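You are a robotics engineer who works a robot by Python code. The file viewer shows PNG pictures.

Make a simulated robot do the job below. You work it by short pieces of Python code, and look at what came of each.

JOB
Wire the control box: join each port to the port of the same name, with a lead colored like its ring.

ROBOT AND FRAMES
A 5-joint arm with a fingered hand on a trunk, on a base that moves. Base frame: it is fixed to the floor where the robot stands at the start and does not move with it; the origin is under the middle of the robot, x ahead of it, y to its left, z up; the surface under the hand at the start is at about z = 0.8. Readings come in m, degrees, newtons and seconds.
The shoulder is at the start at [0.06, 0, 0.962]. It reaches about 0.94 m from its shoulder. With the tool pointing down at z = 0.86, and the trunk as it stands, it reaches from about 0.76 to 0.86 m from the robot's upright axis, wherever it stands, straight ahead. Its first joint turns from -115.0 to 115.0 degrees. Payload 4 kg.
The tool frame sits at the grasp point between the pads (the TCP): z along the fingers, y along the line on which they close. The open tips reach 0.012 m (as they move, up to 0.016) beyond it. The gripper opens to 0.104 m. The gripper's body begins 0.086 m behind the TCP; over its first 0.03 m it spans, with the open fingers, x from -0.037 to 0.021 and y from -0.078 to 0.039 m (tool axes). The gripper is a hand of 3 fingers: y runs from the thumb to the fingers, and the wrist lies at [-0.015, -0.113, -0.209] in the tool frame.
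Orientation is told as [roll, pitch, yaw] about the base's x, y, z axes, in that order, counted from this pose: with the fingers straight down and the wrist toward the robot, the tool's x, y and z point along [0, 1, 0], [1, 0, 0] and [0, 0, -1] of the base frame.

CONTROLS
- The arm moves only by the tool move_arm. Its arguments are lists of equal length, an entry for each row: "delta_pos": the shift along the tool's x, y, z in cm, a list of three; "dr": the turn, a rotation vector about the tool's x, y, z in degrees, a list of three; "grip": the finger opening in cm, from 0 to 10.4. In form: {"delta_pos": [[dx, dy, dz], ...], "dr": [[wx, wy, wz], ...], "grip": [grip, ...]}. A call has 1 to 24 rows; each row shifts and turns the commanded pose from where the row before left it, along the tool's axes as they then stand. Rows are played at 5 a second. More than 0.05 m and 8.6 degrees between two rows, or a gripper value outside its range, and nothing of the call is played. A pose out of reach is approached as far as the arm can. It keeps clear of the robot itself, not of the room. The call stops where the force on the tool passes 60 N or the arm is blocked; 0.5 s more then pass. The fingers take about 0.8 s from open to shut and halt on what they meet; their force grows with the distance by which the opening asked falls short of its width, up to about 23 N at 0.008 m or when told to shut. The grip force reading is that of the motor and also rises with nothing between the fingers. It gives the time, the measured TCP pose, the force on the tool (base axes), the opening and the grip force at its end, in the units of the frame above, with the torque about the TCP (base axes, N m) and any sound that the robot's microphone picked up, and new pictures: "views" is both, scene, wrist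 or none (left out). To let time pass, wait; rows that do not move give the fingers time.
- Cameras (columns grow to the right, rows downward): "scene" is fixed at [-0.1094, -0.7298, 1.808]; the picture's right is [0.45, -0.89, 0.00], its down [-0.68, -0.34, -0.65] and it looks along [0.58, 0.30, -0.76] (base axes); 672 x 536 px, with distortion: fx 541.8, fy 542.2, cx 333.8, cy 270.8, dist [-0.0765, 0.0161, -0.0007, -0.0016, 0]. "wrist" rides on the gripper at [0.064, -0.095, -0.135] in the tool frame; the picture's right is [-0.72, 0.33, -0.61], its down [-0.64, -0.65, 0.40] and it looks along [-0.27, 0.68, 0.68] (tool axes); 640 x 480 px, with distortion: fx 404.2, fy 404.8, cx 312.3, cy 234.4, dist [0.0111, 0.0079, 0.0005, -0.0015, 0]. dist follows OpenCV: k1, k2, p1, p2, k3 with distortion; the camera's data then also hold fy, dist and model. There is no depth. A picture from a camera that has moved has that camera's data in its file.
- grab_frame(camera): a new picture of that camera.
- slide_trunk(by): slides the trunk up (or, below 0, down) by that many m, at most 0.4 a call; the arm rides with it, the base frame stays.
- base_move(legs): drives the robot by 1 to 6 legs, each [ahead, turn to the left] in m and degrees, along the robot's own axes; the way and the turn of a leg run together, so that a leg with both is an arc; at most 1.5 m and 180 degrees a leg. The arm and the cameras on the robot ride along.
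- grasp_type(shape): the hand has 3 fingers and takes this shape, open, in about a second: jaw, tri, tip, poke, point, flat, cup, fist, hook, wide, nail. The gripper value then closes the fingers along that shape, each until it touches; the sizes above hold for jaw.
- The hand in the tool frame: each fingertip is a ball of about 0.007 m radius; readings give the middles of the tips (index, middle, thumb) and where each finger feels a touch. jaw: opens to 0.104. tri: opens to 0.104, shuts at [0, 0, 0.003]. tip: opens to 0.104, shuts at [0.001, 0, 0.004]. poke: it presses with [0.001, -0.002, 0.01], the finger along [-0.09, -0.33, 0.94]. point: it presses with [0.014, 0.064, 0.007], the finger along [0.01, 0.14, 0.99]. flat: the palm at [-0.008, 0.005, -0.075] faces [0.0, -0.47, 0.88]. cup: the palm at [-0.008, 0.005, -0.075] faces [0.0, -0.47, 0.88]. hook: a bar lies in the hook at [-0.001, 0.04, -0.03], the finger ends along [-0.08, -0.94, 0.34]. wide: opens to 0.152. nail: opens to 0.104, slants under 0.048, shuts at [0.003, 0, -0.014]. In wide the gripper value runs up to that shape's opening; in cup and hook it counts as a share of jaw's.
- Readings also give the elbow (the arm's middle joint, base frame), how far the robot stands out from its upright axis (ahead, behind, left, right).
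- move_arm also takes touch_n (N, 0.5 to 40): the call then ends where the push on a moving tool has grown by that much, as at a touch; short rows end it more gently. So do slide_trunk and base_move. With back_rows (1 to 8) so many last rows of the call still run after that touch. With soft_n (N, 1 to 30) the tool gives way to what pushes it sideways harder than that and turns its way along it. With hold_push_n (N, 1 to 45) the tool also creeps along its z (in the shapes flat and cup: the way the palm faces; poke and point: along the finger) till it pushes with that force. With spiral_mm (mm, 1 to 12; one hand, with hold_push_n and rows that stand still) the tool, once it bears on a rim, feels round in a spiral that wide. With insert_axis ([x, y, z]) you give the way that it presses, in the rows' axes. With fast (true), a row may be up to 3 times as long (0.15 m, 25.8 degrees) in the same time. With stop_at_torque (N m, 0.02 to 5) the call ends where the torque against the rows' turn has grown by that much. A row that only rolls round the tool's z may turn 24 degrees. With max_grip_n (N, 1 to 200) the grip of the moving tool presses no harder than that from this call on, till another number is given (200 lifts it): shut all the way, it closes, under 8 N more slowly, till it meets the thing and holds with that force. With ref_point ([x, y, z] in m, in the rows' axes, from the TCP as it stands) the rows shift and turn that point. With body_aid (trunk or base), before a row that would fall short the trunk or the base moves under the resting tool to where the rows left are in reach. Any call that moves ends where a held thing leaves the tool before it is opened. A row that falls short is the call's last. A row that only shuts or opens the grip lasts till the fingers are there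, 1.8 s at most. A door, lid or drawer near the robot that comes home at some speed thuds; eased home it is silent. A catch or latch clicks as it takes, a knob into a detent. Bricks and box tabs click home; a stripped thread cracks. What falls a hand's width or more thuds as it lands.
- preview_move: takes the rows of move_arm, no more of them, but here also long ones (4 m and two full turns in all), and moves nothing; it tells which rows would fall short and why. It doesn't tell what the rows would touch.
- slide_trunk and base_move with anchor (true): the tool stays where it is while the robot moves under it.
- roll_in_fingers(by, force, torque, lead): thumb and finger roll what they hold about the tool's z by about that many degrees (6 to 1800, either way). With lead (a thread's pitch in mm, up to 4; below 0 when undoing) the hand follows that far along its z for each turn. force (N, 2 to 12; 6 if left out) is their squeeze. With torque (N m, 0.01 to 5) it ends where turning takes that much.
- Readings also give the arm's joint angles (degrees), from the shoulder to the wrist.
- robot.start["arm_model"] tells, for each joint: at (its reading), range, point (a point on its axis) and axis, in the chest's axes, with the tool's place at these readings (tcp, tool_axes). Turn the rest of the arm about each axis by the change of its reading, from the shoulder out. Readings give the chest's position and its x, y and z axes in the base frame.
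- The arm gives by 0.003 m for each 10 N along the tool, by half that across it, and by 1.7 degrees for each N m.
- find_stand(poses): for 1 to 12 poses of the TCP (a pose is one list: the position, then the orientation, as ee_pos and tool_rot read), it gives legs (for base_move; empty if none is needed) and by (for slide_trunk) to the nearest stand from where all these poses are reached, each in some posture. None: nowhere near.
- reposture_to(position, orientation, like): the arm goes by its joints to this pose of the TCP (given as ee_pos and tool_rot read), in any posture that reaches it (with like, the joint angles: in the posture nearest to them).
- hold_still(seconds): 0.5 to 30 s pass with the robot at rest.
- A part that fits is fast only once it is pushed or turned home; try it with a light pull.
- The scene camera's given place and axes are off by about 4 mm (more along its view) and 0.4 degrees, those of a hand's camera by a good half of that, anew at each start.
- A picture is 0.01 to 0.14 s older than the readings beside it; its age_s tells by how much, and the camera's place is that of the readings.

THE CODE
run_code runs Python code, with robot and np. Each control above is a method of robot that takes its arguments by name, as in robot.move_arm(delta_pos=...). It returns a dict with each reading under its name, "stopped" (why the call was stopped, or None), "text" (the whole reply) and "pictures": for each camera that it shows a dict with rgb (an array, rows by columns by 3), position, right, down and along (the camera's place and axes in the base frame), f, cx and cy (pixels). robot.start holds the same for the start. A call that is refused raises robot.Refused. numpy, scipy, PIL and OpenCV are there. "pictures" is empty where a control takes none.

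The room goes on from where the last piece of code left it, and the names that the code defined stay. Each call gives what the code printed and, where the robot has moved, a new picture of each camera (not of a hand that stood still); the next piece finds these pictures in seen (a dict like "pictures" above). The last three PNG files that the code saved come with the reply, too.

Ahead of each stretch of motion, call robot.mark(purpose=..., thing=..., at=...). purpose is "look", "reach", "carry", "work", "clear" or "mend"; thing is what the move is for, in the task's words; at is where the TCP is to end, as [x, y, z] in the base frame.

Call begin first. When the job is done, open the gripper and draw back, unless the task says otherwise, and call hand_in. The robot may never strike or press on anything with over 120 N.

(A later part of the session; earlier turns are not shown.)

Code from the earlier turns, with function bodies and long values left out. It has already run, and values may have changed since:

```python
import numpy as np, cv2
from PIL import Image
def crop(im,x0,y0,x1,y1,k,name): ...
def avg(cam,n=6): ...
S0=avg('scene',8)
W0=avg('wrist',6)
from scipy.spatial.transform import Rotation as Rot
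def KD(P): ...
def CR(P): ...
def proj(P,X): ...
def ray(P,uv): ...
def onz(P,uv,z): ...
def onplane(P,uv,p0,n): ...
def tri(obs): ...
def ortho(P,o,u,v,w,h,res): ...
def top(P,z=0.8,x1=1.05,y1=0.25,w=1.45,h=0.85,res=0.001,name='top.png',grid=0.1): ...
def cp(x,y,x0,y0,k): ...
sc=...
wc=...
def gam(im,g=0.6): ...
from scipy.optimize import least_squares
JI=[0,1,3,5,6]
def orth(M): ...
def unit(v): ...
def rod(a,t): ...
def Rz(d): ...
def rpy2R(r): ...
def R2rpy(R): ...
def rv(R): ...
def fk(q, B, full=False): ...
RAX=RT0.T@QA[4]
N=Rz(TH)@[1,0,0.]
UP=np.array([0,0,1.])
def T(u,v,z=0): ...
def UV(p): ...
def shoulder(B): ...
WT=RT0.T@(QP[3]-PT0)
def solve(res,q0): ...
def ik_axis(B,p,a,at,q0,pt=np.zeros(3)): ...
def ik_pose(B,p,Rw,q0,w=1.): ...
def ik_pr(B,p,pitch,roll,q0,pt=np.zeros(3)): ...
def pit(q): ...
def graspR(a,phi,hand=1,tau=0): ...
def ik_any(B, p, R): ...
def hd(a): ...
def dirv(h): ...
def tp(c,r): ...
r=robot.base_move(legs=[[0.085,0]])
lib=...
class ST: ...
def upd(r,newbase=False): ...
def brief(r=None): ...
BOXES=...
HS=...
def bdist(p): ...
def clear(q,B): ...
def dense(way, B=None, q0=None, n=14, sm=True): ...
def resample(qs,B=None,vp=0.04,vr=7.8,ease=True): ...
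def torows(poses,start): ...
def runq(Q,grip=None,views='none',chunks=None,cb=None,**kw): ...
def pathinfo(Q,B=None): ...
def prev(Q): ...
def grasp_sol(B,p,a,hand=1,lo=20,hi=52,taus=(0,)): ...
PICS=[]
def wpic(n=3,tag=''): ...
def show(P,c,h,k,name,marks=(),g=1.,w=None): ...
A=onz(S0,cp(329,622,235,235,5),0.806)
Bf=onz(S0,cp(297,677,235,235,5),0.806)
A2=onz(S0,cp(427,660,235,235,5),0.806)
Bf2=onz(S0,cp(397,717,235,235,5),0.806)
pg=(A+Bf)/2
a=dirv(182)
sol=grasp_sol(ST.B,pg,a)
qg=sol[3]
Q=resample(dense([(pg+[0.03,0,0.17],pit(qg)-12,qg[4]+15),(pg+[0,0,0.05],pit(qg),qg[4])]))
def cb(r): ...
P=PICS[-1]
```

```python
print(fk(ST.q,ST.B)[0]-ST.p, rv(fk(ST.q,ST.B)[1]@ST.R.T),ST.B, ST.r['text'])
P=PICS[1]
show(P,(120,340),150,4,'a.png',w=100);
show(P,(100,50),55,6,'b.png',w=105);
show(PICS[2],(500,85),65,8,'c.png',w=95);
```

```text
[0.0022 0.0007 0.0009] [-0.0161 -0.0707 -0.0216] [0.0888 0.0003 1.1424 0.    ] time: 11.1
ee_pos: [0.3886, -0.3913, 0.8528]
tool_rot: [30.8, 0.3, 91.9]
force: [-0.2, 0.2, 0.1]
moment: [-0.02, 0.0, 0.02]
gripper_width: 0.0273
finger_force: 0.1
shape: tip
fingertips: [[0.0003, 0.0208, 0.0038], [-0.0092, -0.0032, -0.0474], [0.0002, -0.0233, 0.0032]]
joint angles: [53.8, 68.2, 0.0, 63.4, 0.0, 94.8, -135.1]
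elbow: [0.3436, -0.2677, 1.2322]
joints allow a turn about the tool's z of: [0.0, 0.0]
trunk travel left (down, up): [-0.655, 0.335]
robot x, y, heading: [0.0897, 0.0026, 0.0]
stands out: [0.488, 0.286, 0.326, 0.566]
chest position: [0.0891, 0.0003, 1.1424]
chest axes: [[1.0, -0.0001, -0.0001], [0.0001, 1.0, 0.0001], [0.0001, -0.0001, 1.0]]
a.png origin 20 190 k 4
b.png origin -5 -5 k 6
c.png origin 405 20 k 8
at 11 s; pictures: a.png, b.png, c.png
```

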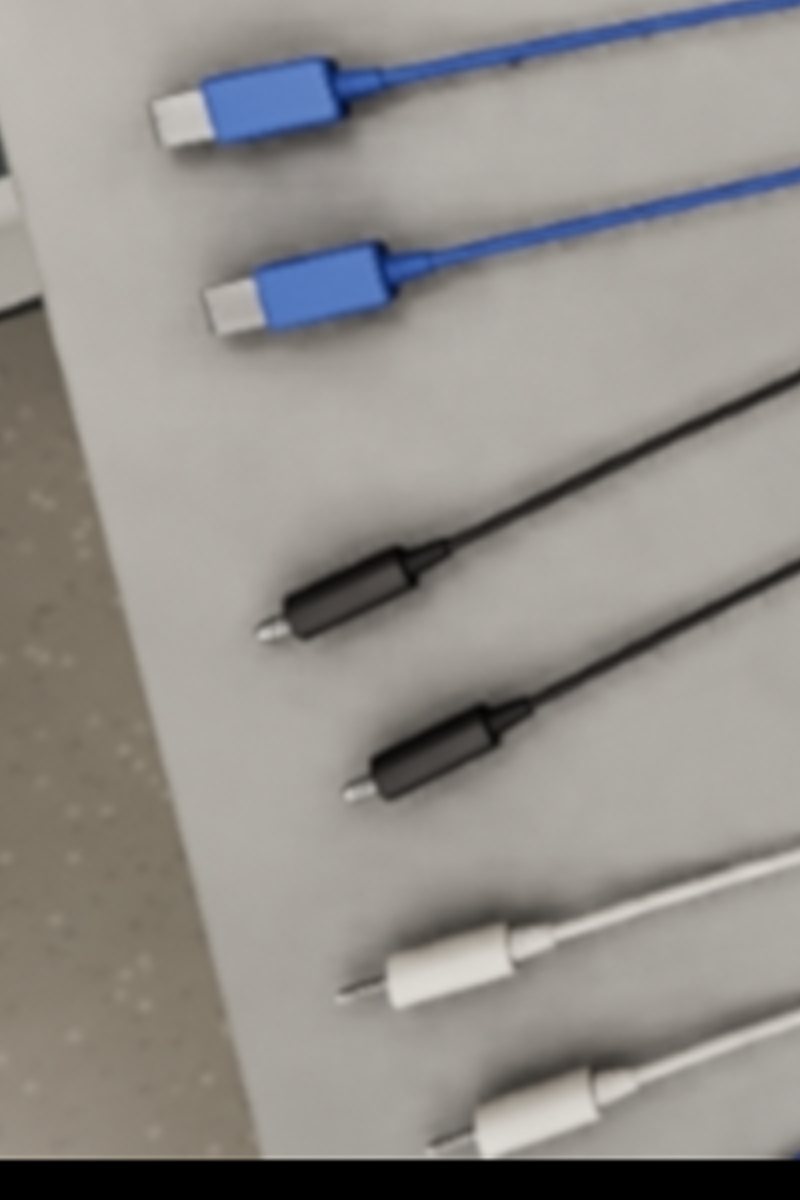

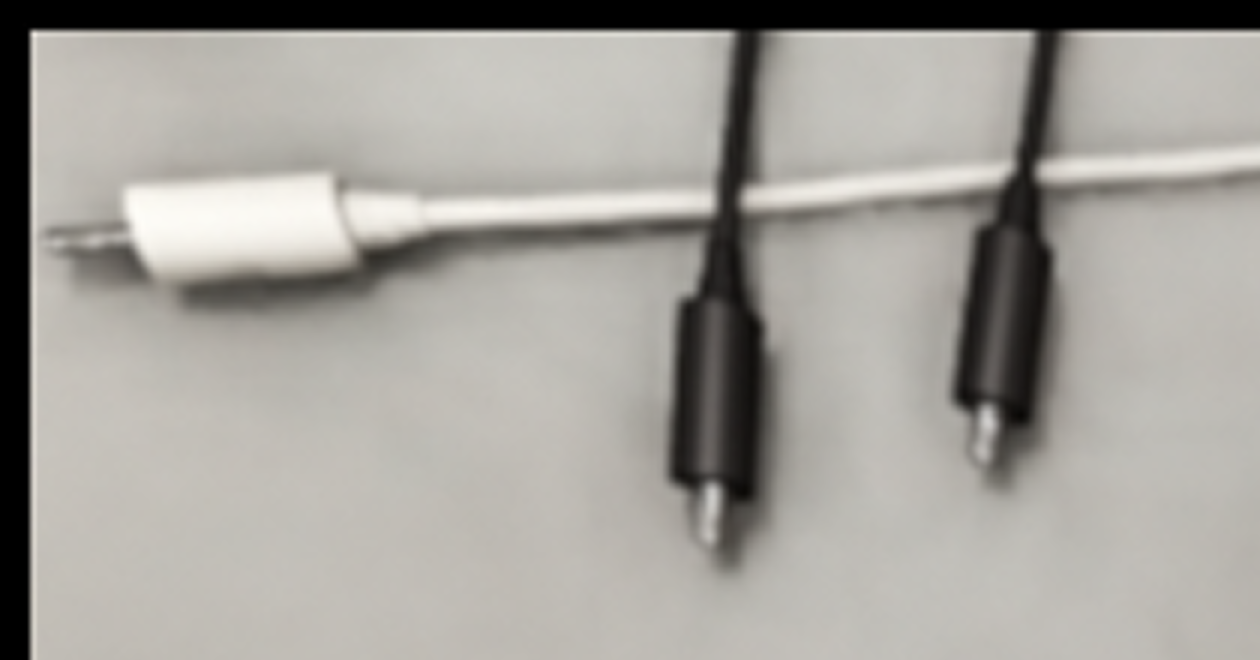

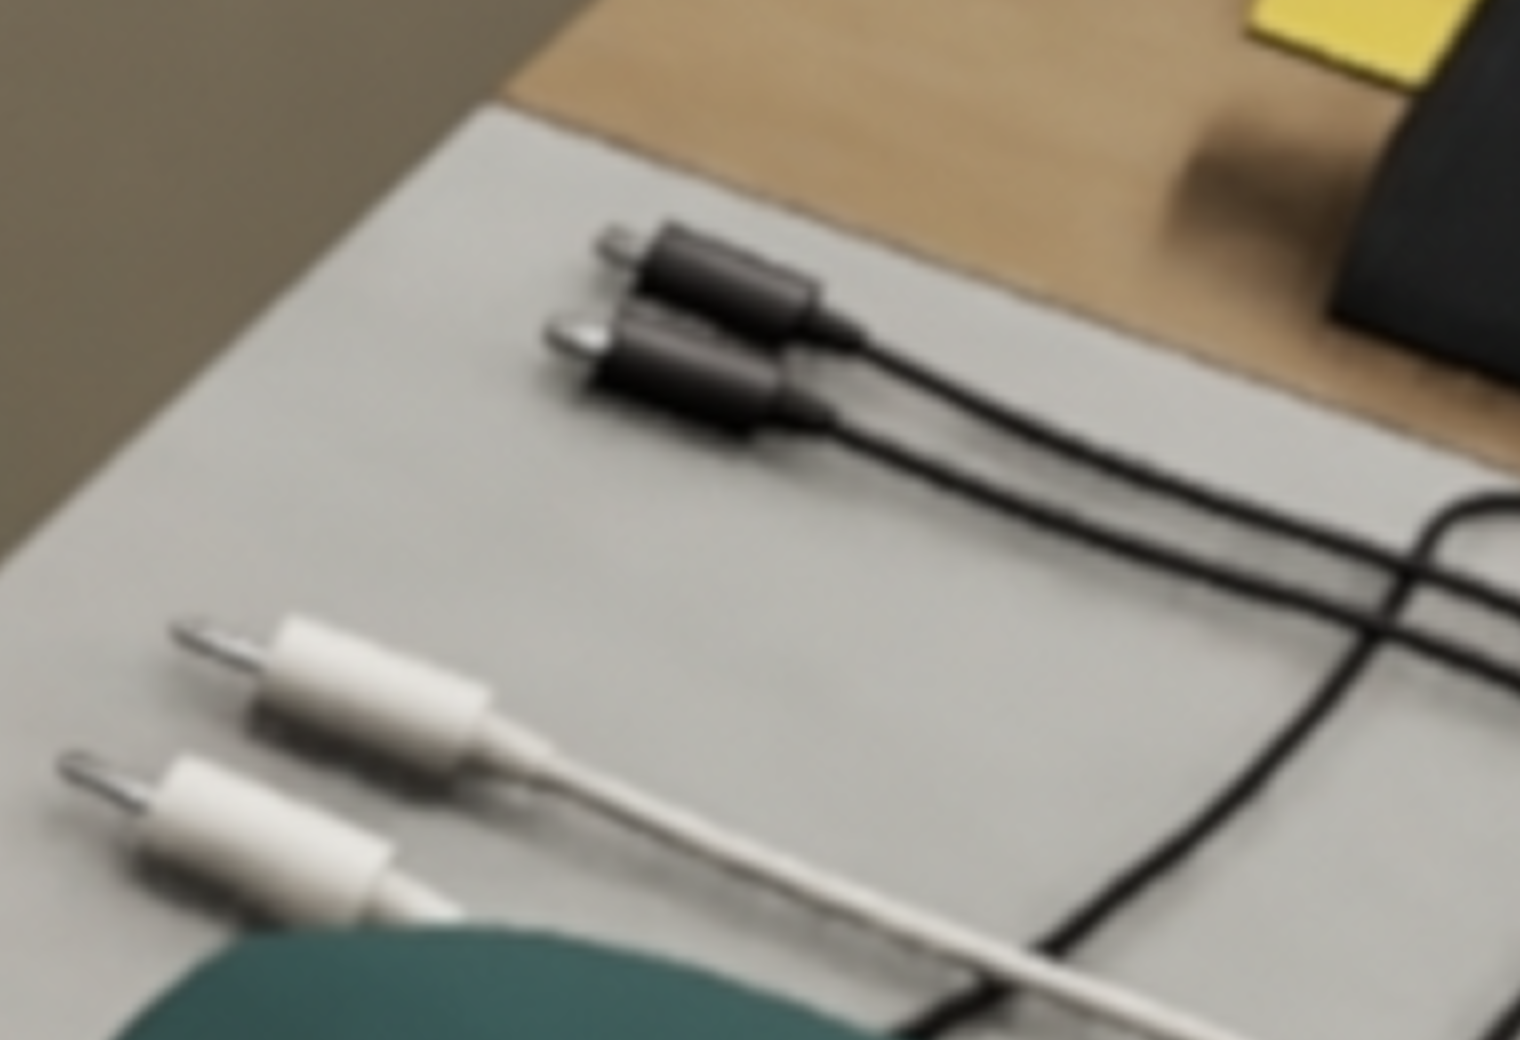

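```python
lib=r'''
OBS=[]   # (camkey, pointname, uv, sigma)
TOBS=[]  # (uv, point in tool, sigma m)
CAL=dict(s=np.zeros(6),h=np.zeros(6),d={},X={})
def toolpose(P):
    return np.array(P['r']['ee_pos']),rpy2R(P['r']['tool_rot'])
def _he():
    ps=[];Rs=[]
    for P in PICS:
        p,R=toolpose(P); ps.append(R.T@(P['position']-p)); Rs.append(R.T@CR(P).T)
    return np.mean(ps,0),orth(np.mean(Rs,0))
def rexp(v): return Rot.from_rotvec(np.radians(v)).as_matrix()
def mk(P,pos,Rc):
    Q={k:P[k] for k in ('rgb','f','fy','cx','cy','dist')}; Q['position']=pos; Q['right'],Q['down'],Q['along']=Rc.T; return Q
def scam(P=None,s=None):
    s=CAL['s'] if s is None else s; P=S0 if P is None else P
    return mk(P,S0['position']+s[:3]/1000,rexp(s[3:])@CR(S0).T)
def tcam(P,h=None):
    h=CAL['h'] if h is None else h
    return mk(P,HEP+h[:3]/1000,rexp(h[3:])@HER)
def tpose(P,d=None):
    Rt=CR(P).T@HER.T; pt=np.array(P['position'])-Rt@HEP
    if d is None: d=CAL['d'].get(P.get('id'),np.zeros(6))
    return pt+d[:3]/1000,rexp(d[3:])@Rt
def wcam(P,h=None,d=None):
    h=CAL['h'] if h is None else h
    pt,Rt=tpose(P,d)
    return mk(P,pt+Rt@(HEP+h[:3]/1000),Rt@rexp(h[3:])@HER)
def cam(k): return scam() if k=='s' else wcam(PICS[k])
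def addobs(k,o,kk,dct,sig=0.5):
    for n,xy in dct.items():
        OBS[:]=[x for x in OBS if not(x[0]==k and x[1]==n)]
        OBS.append((k,n,cp(xy[0],xy[1],o[0],o[1],kk),sig))
ZC={}  # point -> height over the table
def BA(verbose=True,extra=None):
    from scipy.sparse import lil_matrix
    names=sorted({o[1] for o in OBS}); cams=sorted({o[0] for o in OBS if o[0]!='s'})
    X0=[]
    for n in names:
        ob=[(cam(o[0]),o[2]) for o in OBS if o[1]==n]
        X0.append(CAL['X'][n] if n in CAL['X'] else (tri(ob)[0] if len(ob)>1 else (onz(ob[0][0],ob[0][1],0.806) if n in ZC else onplane(ob[0][0],ob[0][1],T(0.8,0),N))))
    x0=np.r_[CAL['s'],CAL['h'],CAL.get('z',0.8)*1000,np.ravel([CAL['d'].get(c,np.zeros(6)) for c in cams]),np.ravel(X0)*1000]
    nc=len(cams); ni={n:i for i,n in enumerate(names)}
    grp={k:[o for o in OBS if o[0]==k] for k in ['s']+cams}
    def f(x,ret=False):
        s,h,z=x[:6],x[6:12],x[12]; D=x[13:13+6*nc].reshape(-1,6); X=x[13+6*nc:].reshape(-1,3)/1000
        R=[s/np.array([4,4,4,.4,.4,.4]),h/np.array([2.2,2.2,2.2,.25,.25,.25]),(D/np.array([.7,.7,.7,.08,.08,.08])).ravel(),[(z-800)/15]]
        out={}
        for k in grp:
            C=scam(None,s) if k=='s' else wcam(PICS[k],h,D[cams.index(k)])
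            e=proj(C,X[[ni[o[1]] for o in grp[k]]])-np.array([o[2] for o in grp[k]])
            out[k]=e; R.append((e/np.array([o[3] for o in grp[k]])[:,None]).ravel())
        R.append([(X[ni[n]][2]*1000-z-hh*1000)/sg for n,(hh,sg) in ZC.items() if n in ni])
        C=tcam(PICS[0],h)
        for uv,pt,sg in TOBS: R.append((proj(C,pt)[0]-uv)/sg)
        if extra: R.append(extra(dict(zip(names,X)),z/1000))
        if ret: return out
        return np.concatenate(R)
    r=least_squares(f,x0,loss='soft_l1',f_scale=2.,x_scale='jac'); x=r.x
    CAL.update(s=x[:6],h=x[6:12],z=x[12]/1000); CAL['d'].update(dict(zip(cams,x[13:13+6*nc].reshape(-1,6)))); CAL['X'].update(dict(zip(names,x[13+6*nc:].reshape(-1,3)/1000)))
    sd=np.sqrt(np.diag(np.linalg.pinv(r.jac.T@r.jac))); CAL['sd']=dict(zip(names,sd[13+6*nc:].reshape(-1,3)))
    if verbose:
        print('cost',r.cost,'n',len(r.fun),'s',x[:6].round(2),'h',x[6:12].round(2),'sd h',sd[6:12].round(2),'z',x[12].round(1),sd[12].round(1))
        for k,e in f(x,True).items():
            i=np.argmax(np.linalg.norm(e,axis=1)); print(k,len(e),'rms %.2f'%np.sqrt((e**2).mean()),'worst',grp[k][i][1],e[i].round(1),CAL['d'].get(k,np.zeros(1)).round(2))
'''
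open('lib3.py','w').write(lib); exec(lib)
for P_,rr in [(W0,ST.log[0])]: pass
W0['r']={k:v for k,v in robot.start.items() if k!='pictures'}; W0['id']=3; W0['tag']='start'; PICS.append(W0)
HEP,HER=_he(); print(HEP)
for P in PICS: print(tpose(P)[0]-toolpose(P)[0], rv(tpose(P)[1]@toolpose(P)[1].T))
def pl(n,*p): return {n+s_:x for s_,x in zip(('.t','.f','.r'),p)}
addobs(1,(20,190),4,{**pl('K3a',(256,638),(291,621),(408,564)),**pl('K3b',(343,797),(378,781),(490,722)),**pl('W2a',(335,1000),(390,984),(510,948)),**pl('W2b',(428,1153),(478,1135),(594,1093))},0.7)
addobs(1,(-5,-5),6,{**pl('W1b',(47,242),(143,236),(347,221)),**pl('K2a',(708,549),(712,488),(720,307)),**pl('K2b',(984,468),(993,411),(1014,238))},0.7)
addobs(2,(405,20),8,{**pl('K1a',(596,243),(652,262),(804,311)),**pl('K1b',(545,328),(607,348),(768,394)),**pl('W1a',(172,627),(270,660),(472,730)),**pl('W1b',(58,762),(160,803),(372,886))},0.7)
addobs(2,(143,250),4,{**pl('K3a',(270,344),(340,367)),**pl('K3b',(66,694),(147,724),(380,822))},0.8)
addobs('s',(110,170),6,{**pl('K1a',(131,527),(143,517),(203,478)),**pl('K1b',(205,573),(216,562),(272,516)),**pl('W1a',(425,761),(448,738),(502,690)),**pl('W1b',(505,816),(531,793),(586,748)),**pl('K2a',(745,750),(735,737),(697,688)),**pl('K2b',(807,673),(799,658),(764,606))},0.6)
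addobs('s',(235,235),5,{**pl('K3a',(289,694),(297,677),(327,626)),**pl('K3b',(389,737),(397,717),(425,663)),**pl('W2a',(465,824),(483,797),(521,747)),**pl('W2b',(572,864),(591,834),(626,784))},0.6)
addobs('s',(210,130),5,{'b'+k:v for k,v in sc.items()},0.4)
addobs(3,(0,190),4,{'b'+k:v for k,v in wc.items()},0.4)
addobs('s',(430,210),5,{'dMOTOR':(182,402)},0.4); addobs(3,(0,190),4,{'dMOTOR':(1258,490)},0.5)
addobs('s',(210,130),5,{'dLIFT':(548,409)},0.4)
addobs(1,(0,0),1,{'dLIFT':(423.5,49),'dMOTOR':(483.5,431)},1.0)
for o in OBS:
    if o[1][0] in 'KW': ZC[o[1]]=(0.006 if o[1][0]=='K' else 0.007,0.8)
TOBS.append((cp(645,122,143,250,4),np.array([0.0003,0.0208,0.0038]),2.5))
BA()
X=CAL['X']
for n in sorted(X): print(n,X[n],UV(X[n]),CAL['sd'][n].round(1))
```

```text
[ 0.0633 -0.0938 -0.1352]
[0.0002 0.0014 0.0008] [-0.0636 -0.0348 -0.0364]
[-0.0005 -0.0003 -0.0001] [-0.0321  0.0233 -0.0079]
[ 0.001   0.0004 -0.0008] [0.0502 0.0091 0.0745]
[ 0.0005 -0.0003 -0.0002] [ 0.0471  0.0103 -0.0346]
cost 27.90558993203911 n 245 s [-5.78  2.17  1.93 -0.15  0.35  0.01] h [-0.5   1.69  0.51  0.01 -0.32  0.21] sd h [1.09 0.81 1.31 0.13 0.16 0.18] z 801.4 1.7
s 41 rms 0.32 worst K2b.r [0.6 0.9] [0.]
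1 23 rms 0.29 worst dMOTOR [-1.   0.1] [ 0.96 -0.3  -0.25 -0.01 -0.05  0.06]
2 17 rms 0.36 worst K1b.r [0.1 1. ] [-0.43  0.06  0.49 -0.03  0.03 -0.03]
3 10 rms 0.06 worst dMOTOR [-0.1  0.1] [-0.24  0.17 -0.29  0.02  0.02 -0.01]
K1a.f [0.4601 0.1283 0.8072] [0.4316 0.2047 0.8072] [2.4 3.1 1.9]
K1a.r [0.4862 0.1202 0.8082] [0.4586 0.2012 0.8082] [2.4 3.2 1.9]
K1a.t [0.451  0.1281 0.8074] [0.4226 0.203  0.8074] [2.3 3.1 1.9]
K1b.f [0.4556 0.0848 0.8071] [0.4345 0.1611 0.8071] [2.2 3.  1.9]
K1b.r [0.482  0.0799 0.8082] [0.4613 0.1608 0.8082] [2.2 3.1 1.9]
K1b.t [0.446  0.0839 0.8074] [0.4252 0.1586 0.8074] [2.2 2.9 1.9]
K2a.f [ 0.4749 -0.1595  0.8073] [ 0.4951 -0.0763  0.8073] [1.5 1.5 1.9]
K2a.r [ 0.4872 -0.1337  0.8075] [ 0.5028 -0.0488  0.8075] [1.6 1.6 1.9]
K2a.t [ 0.4708 -0.1679  0.8074] [ 0.4925 -0.0854  0.8074] [1.5 1.5 1.9]
K2b.f [ 0.5202 -0.1599  0.8073] [ 0.5398 -0.069   0.8073] [1.6 1.5 1.9]
K2b.r [ 0.5341 -0.1351  0.8076] [ 0.5493 -0.0422  0.8076] [1.6 1.6 1.9]
K2b.t [ 0.5153 -0.1678  0.8073] [ 0.5363 -0.0776  0.8073] [1.5 1.4 1.9]
K3a.f [ 0.3598 -0.3924  0.8077] [ 0.4213 -0.3255  0.8077] [1.1 1.  1.8]
K3a.r [ 0.3878 -0.3909  0.8074] [ 0.4486 -0.3192  0.8074] [1.2 1.  1.9]
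K3a.t [ 0.3506 -0.3933  0.8075] [ 0.4124 -0.3279  0.8075] [1.2 0.9 1.8]
K3b.f [ 0.362  -0.4379  0.8078] [ 0.4313 -0.3699  0.8078] [1.1 0.8 1.9]
K3b.r [ 0.3896 -0.4364  0.8074] [ 0.4582 -0.3637  0.8074] [1.  0.8 1.8]
K3b.t [ 0.3527 -0.4386  0.8073] [ 0.4222 -0.3722  0.8073] [1.2 0.8 1.8]
W1a.f [ 0.4218 -0.0597  0.8082] [0.4258 0.013  0.8082] [1.8 2.3 1.8]
W1a.r [ 0.4492 -0.0634  0.809 ] [0.4534 0.0139 0.809 ] [1.8 2.5 1.9]
W1a.t [ 0.4084 -0.0588  0.8081] [0.4125 0.0115 0.8081] [1.8 2.4 1.8]
W1b.f [ 0.4146 -0.1043  0.808 ] [ 0.4263 -0.0322  0.808 ] [1.6 1.7 1.8]
W1b.r [ 0.4417 -0.1092  0.8086] [ 0.4539 -0.0325  0.8086] [1.5 1.7 1.8]
W1b.t [ 0.4018 -0.1019  0.8076] [ 0.4133 -0.032   0.8076] [1.6 1.7 1.8]
W2a.f [ 0.3451 -0.4868  0.8084] [ 0.4229 -0.421   0.8084] [1.3 1.1 1.9]
W2a.r [ 0.3729 -0.4914  0.8085] [ 0.4511 -0.4208  0.8085] [1.2 1.1 1.9]
W2a.t [ 0.3323 -0.4849  0.8079] [ 0.41   -0.4213  0.8079] [1.3 1.1 1.9]
W2b.f [ 0.349  -0.5328  0.8086] [ 0.4346 -0.4656  0.8086] [1.3 1.1 1.9]
W2b.r [ 0.3768 -0.5365  0.8084] [ 0.4626 -0.4646  0.8084] [1.3 1.1 1.9]
W2b.t [ 0.3364 -0.5315  0.8078] [ 0.4219 -0.4665  0.8078] [1.3 1.1 1.9]
bKNEE [ 0.7322 -0.4655  0.9108] [ 0.8008 -0.334   0.9108] [1.4 1.5 2.5]
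bLAMP [ 0.7465 -0.3863  0.8462] [ 0.8014 -0.2536  0.8462] [1.6 1.4 3. ]
bLIFT [ 0.7519 -0.3598  0.9099] [ 0.8022 -0.2266  0.9099] [1.6 1.4 2.8]
bMOTOR [ 0.7276 -0.4924  0.8457] [ 0.8008 -0.3613  0.8457] [1.4 1.5 2.8]
bNEEDLE [ 0.7416 -0.4126  0.9102] [ 0.801  -0.2804  0.9102] [1.5 1.4 2.6]
bPANEL [ 0.7231 -0.5193  0.9101] [ 0.8009 -0.3886  0.9101] [1.3 1.6 2.4]
bPEDAL [ 0.718  -0.5455  0.8458] [ 0.8004 -0.4153  0.8458] [1.4 1.6 2.7]
bTRIM [ 0.7562 -0.3332  0.8456] [ 0.8019 -0.1996  0.8456] [1.8 1.4 3.2]
bWIND [ 0.737  -0.439   0.8464] [ 0.8009 -0.3071  0.8464] [1.5 1.5 2.8]
dLIFT [ 0.7757 -0.2322  0.8444] [ 0.8039 -0.0968  0.8444] [4.5 2.1 5.8]
dMOTOR [ 0.6999 -0.6517  0.8453] [ 0.8006 -0.523   0.8453] [1.4 1.8 2.6]
at 11 s; pictures: none, as the robot has not moved
```

```python
lib=r'''
def tpose(P,d=None):
    Rt=CR(P).T@HER.T; pt=np.array(P['position'])-Rt@HEP
    p2,R2=toolpose(P); pt=(pt+p2)/2; Rt=orth(Rt+R2)
    if d is None: d=CAL['d'].get(P.get('id'),np.zeros(6))
    return pt+d[:3]/1000,rexp(d[3:])@Rt
def here():
    if PICS[-1]['r']['time']==ST.r['time']: return tpose(PICS[-1])
    for P in PICS[::-1][:4]:
        if P['r']['time']==ST.r['time']: return tpose(P)
    return ST.p,ST.R
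def runq(Q,grip=None,views='none',chunks=None,cb=None,**kw):
    g0=ST.grip; n=len(Q)
    G=[g0]*n if grip is None else (list(grip) if np.ndim(grip) else [float(g0+(grip-g0)*min(1,(i+1)/max(1,min(n,5)))) for i in range(n)])
    k=int(np.ceil(n/24)); idx=chunks or [int(round(n*(i+1)/k)) for i in range(k)]
    i0=0; B=ST.B.copy()
    for i1 in idx:
        dp,dr=torows([fk(q,B) for q in Q[i0:i1]],here())
        r=upd(robot.move_arm(delta_pos=dp,dr=dr,grip=G[i0:i1],views=views,**kw)); ST.grip=G[i1-1]; i0=i1
        if cb: cb(r)
        if r['stopped']: break
    return r
def lineq(q,pts,at,a,pt=np.zeros(3)):
    out=[]
    for p in pts:
        q,e=ik_axis(ST.B,p,a,at,q,pt); out.append(q)
        if e>0.3: print('lineq err',e)
    return np.array(out)
def still(grip,n=1,**kw):
    r=upd(robot.move_arm(delta_pos=[[0,0,0]]*n,dr=[[0,0,0]]*n,grip=[grip]*n,**kw)); ST.grip=grip; return r
PM=np.array([0.0002,-0.001,0.0037])
'''
open('lib4.py','w').write(lib); exec(lib)
BA(False); X=CAL['X']
a=X['K3a.f']-X['K3a.r']; a[2]=0; a=unit(a); pc=(X['K3a.f']+X['K3a.r'])/2; print(pc,hd(a),CAL['z'])
pc[2]=CAL['z']+0.007
e,phi,tau,qg=grasp_sol(ST.B,pc,a); Rg=fk(qg,ST.B)[1]; at=Rg.T@a; print(e,phi,qg)
hs=[0.034,0.022,0.012,0.007]+list(np.arange(0.005,-0.0051,-0.001))
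p_now=here()[0]+here()[1]@PM
pts=[pc+UP*h+np.r_[(p_now-pc)[:2],0]*w for h,w in zip(hs,[0.45,0.1]+[0]*20)]
Q=lineq(qg,pts,at,a,PM)
r=runq(Q,touch_n=2.5); brief(); print(r['fingertips'])
P=wpic(tag='touch1'); p,R=here(); print('tips',[(p+R@np.array(t)).round(4) for t in r['fingertips']])
show(P,(290,315),70,6,'a.png',w=90);
```

```text
[ 0.3733 -0.3916  0.8072] -176.83398328528182 0.8009986607935098
0.003633268952943093 26.891886879877028 [  55.844    70.656    65.9481   87.9923 -139.8696]
t 15.0 uvz [ 0.4356 -0.3212  0.8122] F(uvz) [-0.2 -0.4  1.4] M [0.0, 0.01, -0.01] w 0.0316 ff 0.2 q [  55.4   69.6   67.    87.5 -139.4] stop: stopped in row 13: the force on the tool changed by as much as was asked; the commanded pose now lies on the row's line, as far along as the tool got
   | touch: [[-0.004, 0.0234, 0.0111], -, -]
   | joints allow a turn about the tool's z of: [0.0, 0.0]
   | stopped in row 13: the force on the tool changed by as much as was asked; the commanded pose now lies on the row's line, as far along as the tool got
[[0.0006, 0.022, 0.0039], [-0.0092, -0.0032, -0.0474], [0.0002, -0.0226, 0.0024]]
tips [array([ 0.3712, -0.3692,  0.8097]), array([ 0.4046, -0.392 ,  0.8513]), array([ 0.3749, -0.4137,  0.8114])]
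a.png origin 200 245 k 6
at 15 s; pictures: scene, wrist, a.png
```

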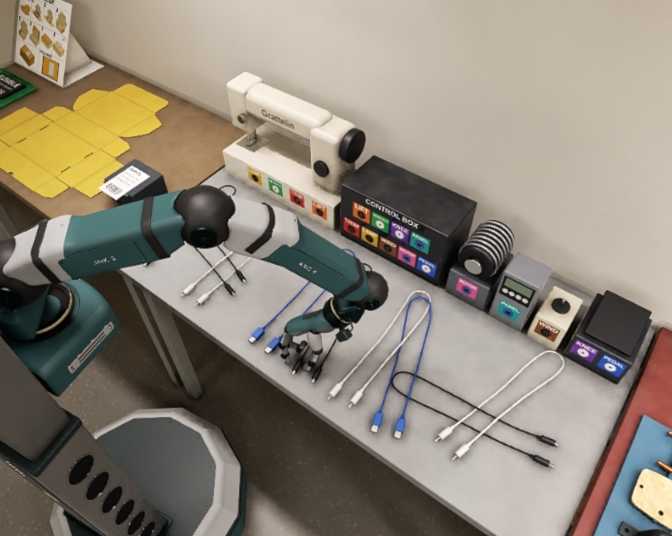

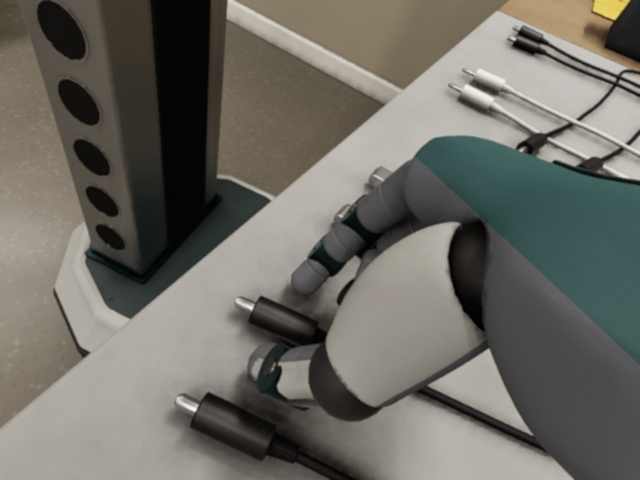

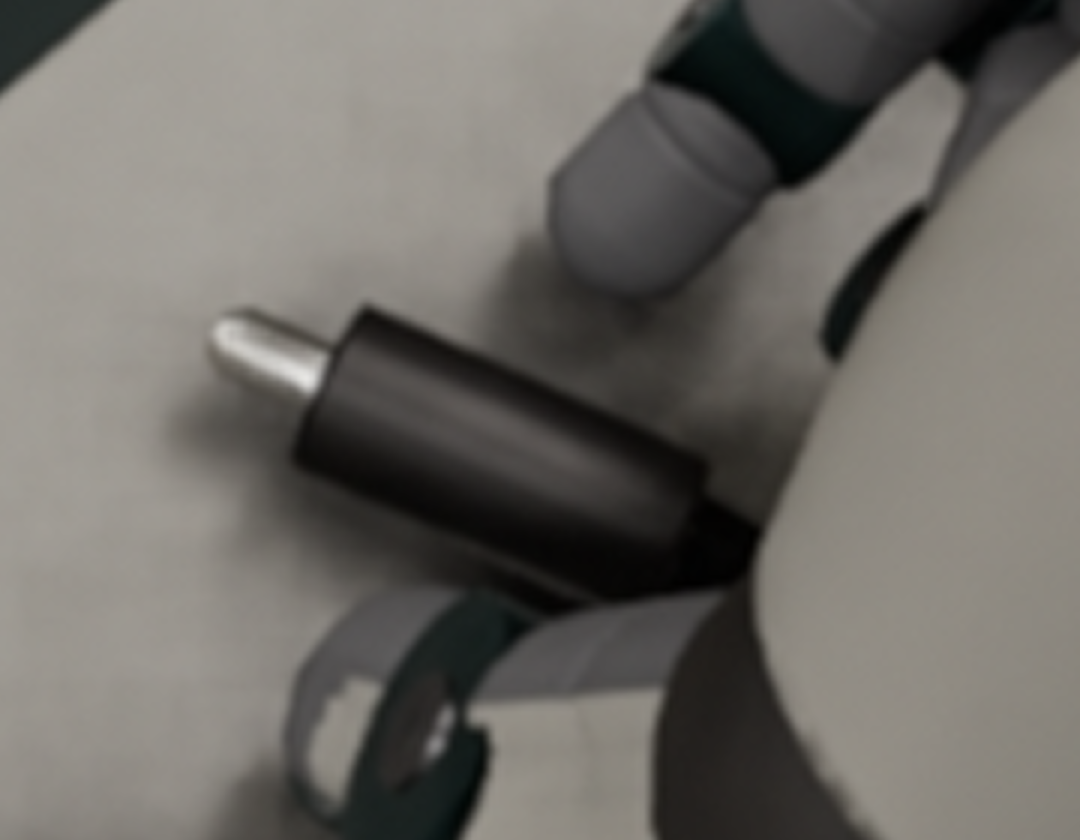

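```python
p,R=here()
dp=[(R.T@np.array([0,0,-0.0012])*100).tolist(),[0,0,0],[0,0,0]]
r=upd(robot.move_arm(delta_pos=dp,dr=[[0,0,0]]*3,grip=[2.4,0,0],max_grip_n=15)); ST.grip=0; brief(); print(r['fingertips'])
P=wpic(tag='grip1'); p,R=here(); print('tips',[(p+R@np.array(t)).round(4) for t in r['fingertips']])
show(P,(290,315),70,6,'a.png',w=90);
```

```text
t 16.5 uvz [ 0.4352 -0.3217  0.8124] F(uvz) [0.1 0.3 1.7] M [-0.01, -0.03, -0.01] w 0.0149 ff 14.5 q [  55.5   69.6   67.    87.5 -139.4] stop: None
   | mean force: [0.56, 0.45, 2.43]
   | touch: [[0.0006, 0.0049, 0.0044], -, [-0.0002, -0.0068, 0.0034]]
   | joints allow a turn about the tool's z of: [0.0, 0.0]
[[0.0012, 0.0094, 0.0027], [-0.0083, -0.0042, -0.0572], [0.0005, -0.012, 0.0017]]
tips [array([ 0.3709, -0.3821,  0.8109]), array([ 0.4073, -0.3931,  0.8601]), array([ 0.3733, -0.4034,  0.8117])]
a.png origin 200 245 k 6
at 16 s; pictures: scene, wrist, a.png
```

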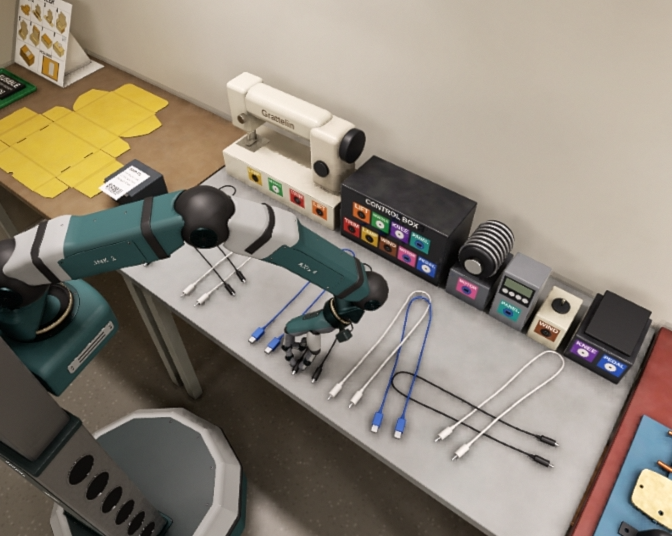

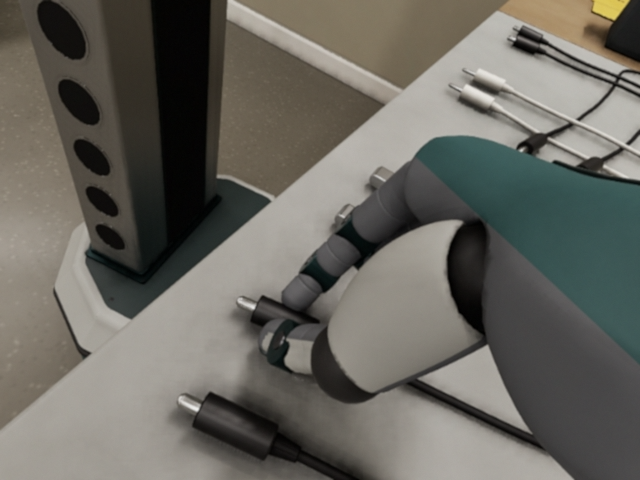

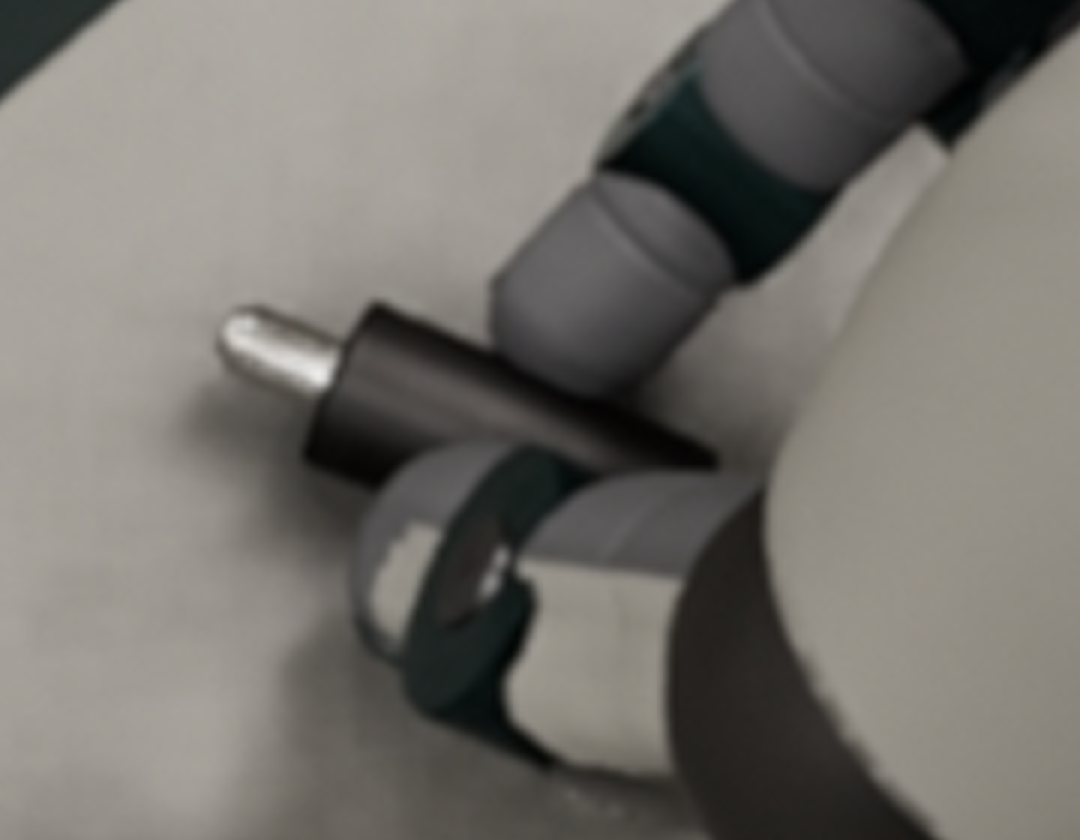

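```python
p,R=here()
addobs(4,(200,245),6,pl('K3a',(209,336),(322,388),(690,545)),0.7)
addobs(4,(0,0),1,pl('K3b',(176,399.5),(199.5,410),(271,443)),1.0)
BA(); X=CAL['X']
p,R=here()
C=tcam(PICS[-1]); tipT=R.T@(X['K3a.t']-p); frT=R.T@(X['K3a.f']-p); print(tipT,frT,proj(C,[tipT,frT]),cp(218,335,200,245,6),cp(330,385,200,245,6))
at=R.T@a
port=X['bTRIM']
qi,e=ik_axis(ST.B,port+N*0.009,N,at,[20,60,60,30,50],tipT); print(qi,e,clear(qi,ST.B),'y',UV(fk(qi,ST.B)[1][:,1]))
qp,e=ik_axis(ST.B,port-N*0.025,N,at,qi,tipT); pp=fk(qp,ST.B)[0]
q0=ST.q
way=[(p+UP*0.07,pit(q0),q0[4]),(T(0.54,-0.29,0.95),(pit(q0)+pit(qp))/2+5,(q0[4]+qp[4])/2),(pp-N*0.07+UP*0.04,pit(qp),qp[4]-12),(pp,pit(qp),qp[4])]
Q=resample(dense(way)); pathinfo(Q)
for q in Q[::3]: P_,R_=fk(q,ST.B); print(UV(P_),UV(R_@at).round(2),q.round())
robot.mark(purpose="carry",thing="black lead's first plug to the control box's TRIM port",at=pp.tolist())
Ql=lineq(q0,[p+UP*h for h in (0.004,0.012,0.024,0.036)],at,a)
r=runq(Ql); brief(); print(r['fingertips'])
P=wpic(tag='lift1'); show(P,(290,315),70,6,'a.png',w=90);
```

```text
cost 28.921148331762108 n 263 s [-6.35  1.42  2.35 -0.15  0.37  0.03] h [-0.97  1.86  0.8   0.06 -0.3   0.17] sd h [1.06 0.77 1.29 0.13 0.15 0.17] z 800.7 1.5
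s 41 rms 0.32 worst K2b.r [0.6 0.9] [0.]
1 23 rms 0.27 worst dMOTOR [-0.9  0.1] [ 0.62 -0.33 -0.23 -0.02 -0.04  0.06]
2 17 rms 0.43 worst K3a.f [-1.3 -0. ] [-0.48 -0.3   0.43 -0.02  0.03 -0.01]
3 10 rms 0.07 worst dMOTOR [-0.2  0.1] [-0.19  0.15 -0.26  0.02  0.01 -0.01]
4 6 rms 0.28 worst K3a.f [ 0.5 -0.1] [ 0.22  0.45 -0.   -0.   -0.   -0.02]
[ 0.0188 -0.0007  0.0163] [ 0.0106 -0.0006  0.0122] [[238.1767 300.3937]
 [257.2694 308.5873]] [235.9167 300.4167] [254.5833 308.75  ]
[32.6192 57.3682 79.3083 20.0892 82.2794] 3.8727647331622997e-13 (np.float64(0.026216355203997357), 5) y [ 0.0028 -0.8598 -0.5107]
rows 30 min clear 0.049 part 6 row 29 qmin [  34.   41.   69.   14. -139.] qmax [56. 67. 99. 89. 81.]
[ 0.4362 -0.3211  0.8365] [-0.98 -0.22  0.  ] [  56.   67.   69.   89. -139.]
[ 0.4562 -0.3155  0.8917] [-0.99  0.04  0.13] [  53.   59.   72.   87. -117.]
[ 0.4788 -0.3087  0.9107] [-0.92  0.37  0.16] [ 51.  57.  71.  84. -93.]
[ 0.5015 -0.3014  0.9241] [-0.74  0.67  0.08] [ 49.  55.  71.  79. -70.]
[ 0.5259 -0.2917  0.9321] [-0.46  0.88 -0.07] [ 48.  53.  72.  74. -47.]
[ 0.5527 -0.2793  0.9342] [-0.12  0.97 -0.23] [ 47.  50.  76.  66. -24.]
[ 0.5822 -0.2636  0.9297] [ 0.26  0.9  -0.34] [45. 46. 82. 56. -1.]
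[ 0.6151 -0.2444  0.9181] [ 0.61  0.71 -0.35] [43. 43. 89. 43. 23.]
[ 0.6522 -0.2238  0.9019] [ 0.87  0.44 -0.24] [40. 41. 97. 28. 46.]
[ 0.7055 -0.2052  0.876 ] [ 0.99  0.12 -0.04] [36. 45. 98. 14. 71.]
t 18.3 uvz [ 0.4346 -0.3221  0.8474] F(uvz) [-0.6 -0.6  0.7] M [-0.01, 0.04, -0.01] w 0.0 ff 6.2 q [  55.6   65.6   68.7   90.5 -140. ] stop: stopped in row 4: the held thing left the tool; the commanded pose is now the measured one
   | joints allow a turn about the tool's z of: [0.0, 0.0]
   | stopped in row 4: the held thing left the tool; the commanded pose is now the measured one
[[0.0013, 0.0055, 0.0045], [-0.0092, -0.0031, -0.0476], [0.0009, -0.0072, 0.0041]]
a.png origin 200 245 k 6
at 18 s; pictures: scene, wrist, a.png
```

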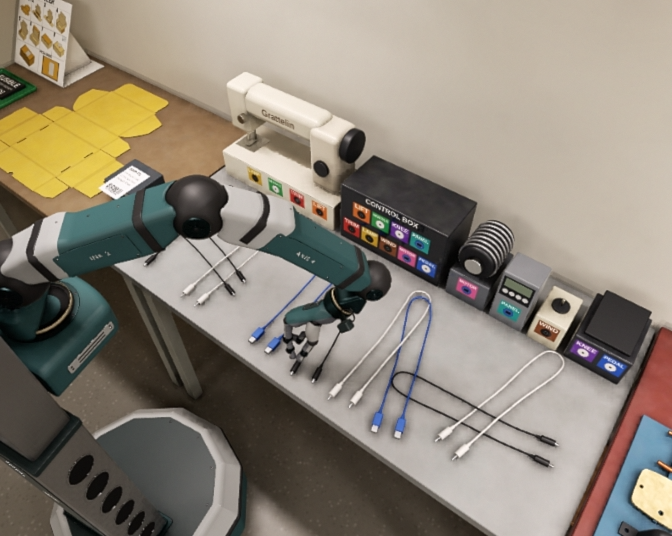

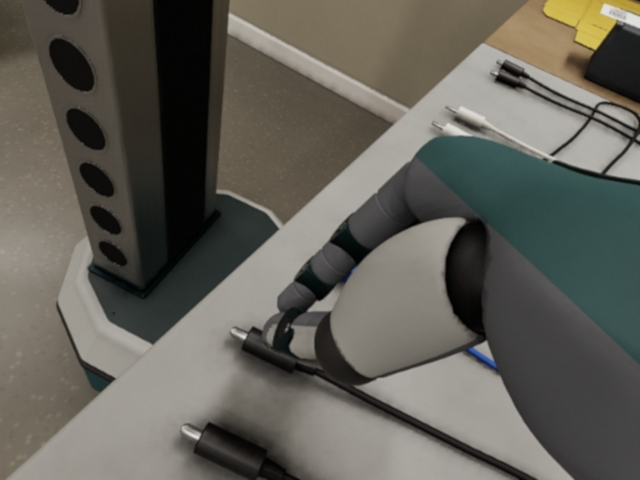

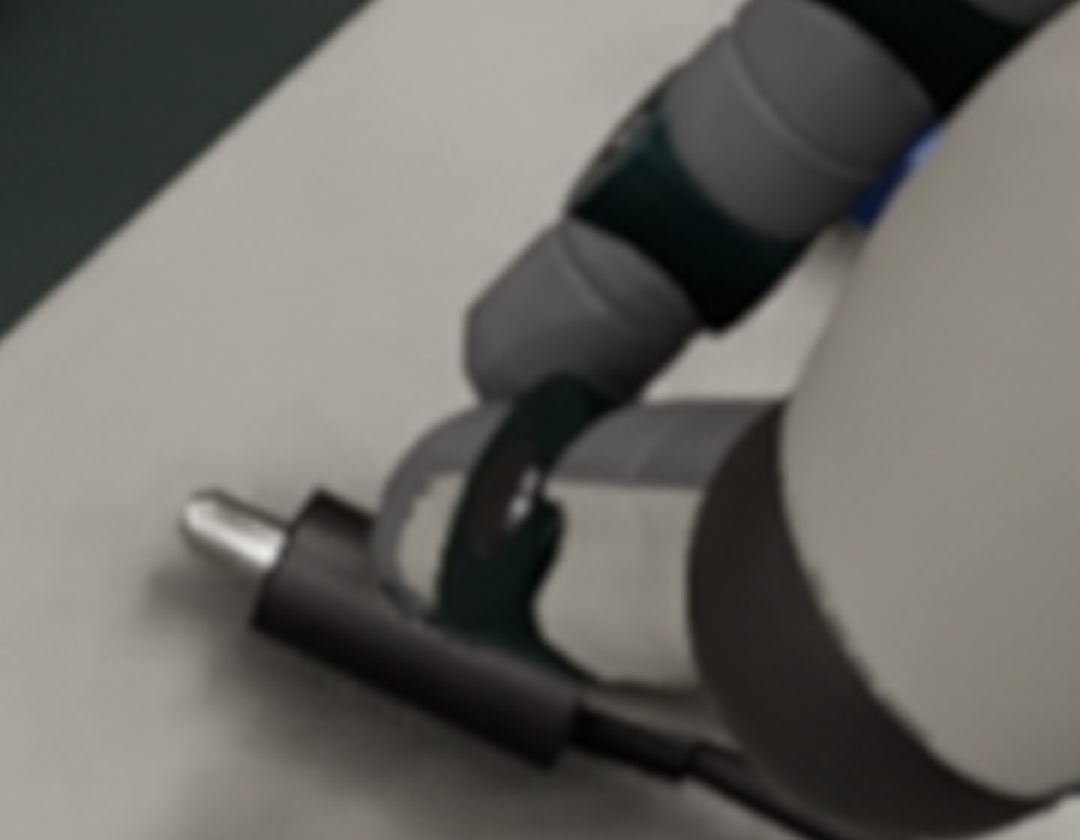

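```python
robot.mark(purpose="mend",thing="black lead's first plug, gripped anew with the nails",at=pc.tolist())
r=upd(robot.grasp_type(shape='nail')); ST.grip=10.4; print(r['fingertips'])
r=still(2.3); brief(); print(r['fingertips'])
P=wpic(tag='nail1'); show(P,(310,315),80,6,'a.png',w=100);
S=avg('scene',4); show(S,(305,345),45,10,'b.png',w=50,g=0.8);
```

```text
[[-0.0003, 0.0566, 0.0031], [-0.0092, -0.0031, -0.0476], [0.0, -0.0537, 0.0033]]
t 22.2 uvz [ 0.4342 -0.3223  0.8481] F(uvz) [-0.6 -0.1 -0.1] M [0.02, 0.01, 0.01] w 0.0236 ff 0.0 q [  55.8   65.6   68.7   90.5 -140.1] stop: None
   | mean force: [0.01, 0.01, 0.03]
   | joints allow a turn about the tool's z of: [0.0, 0.0]
[[0.0019, 0.0189, -0.0142], [-0.0093, -0.0043, -0.0468], [0.003, -0.02, -0.0153]]
a.png origin 210 235 k 6
b.png origin 255 300 k 10
at 22 s; pictures: scene, wrist, a.png, b.png
```

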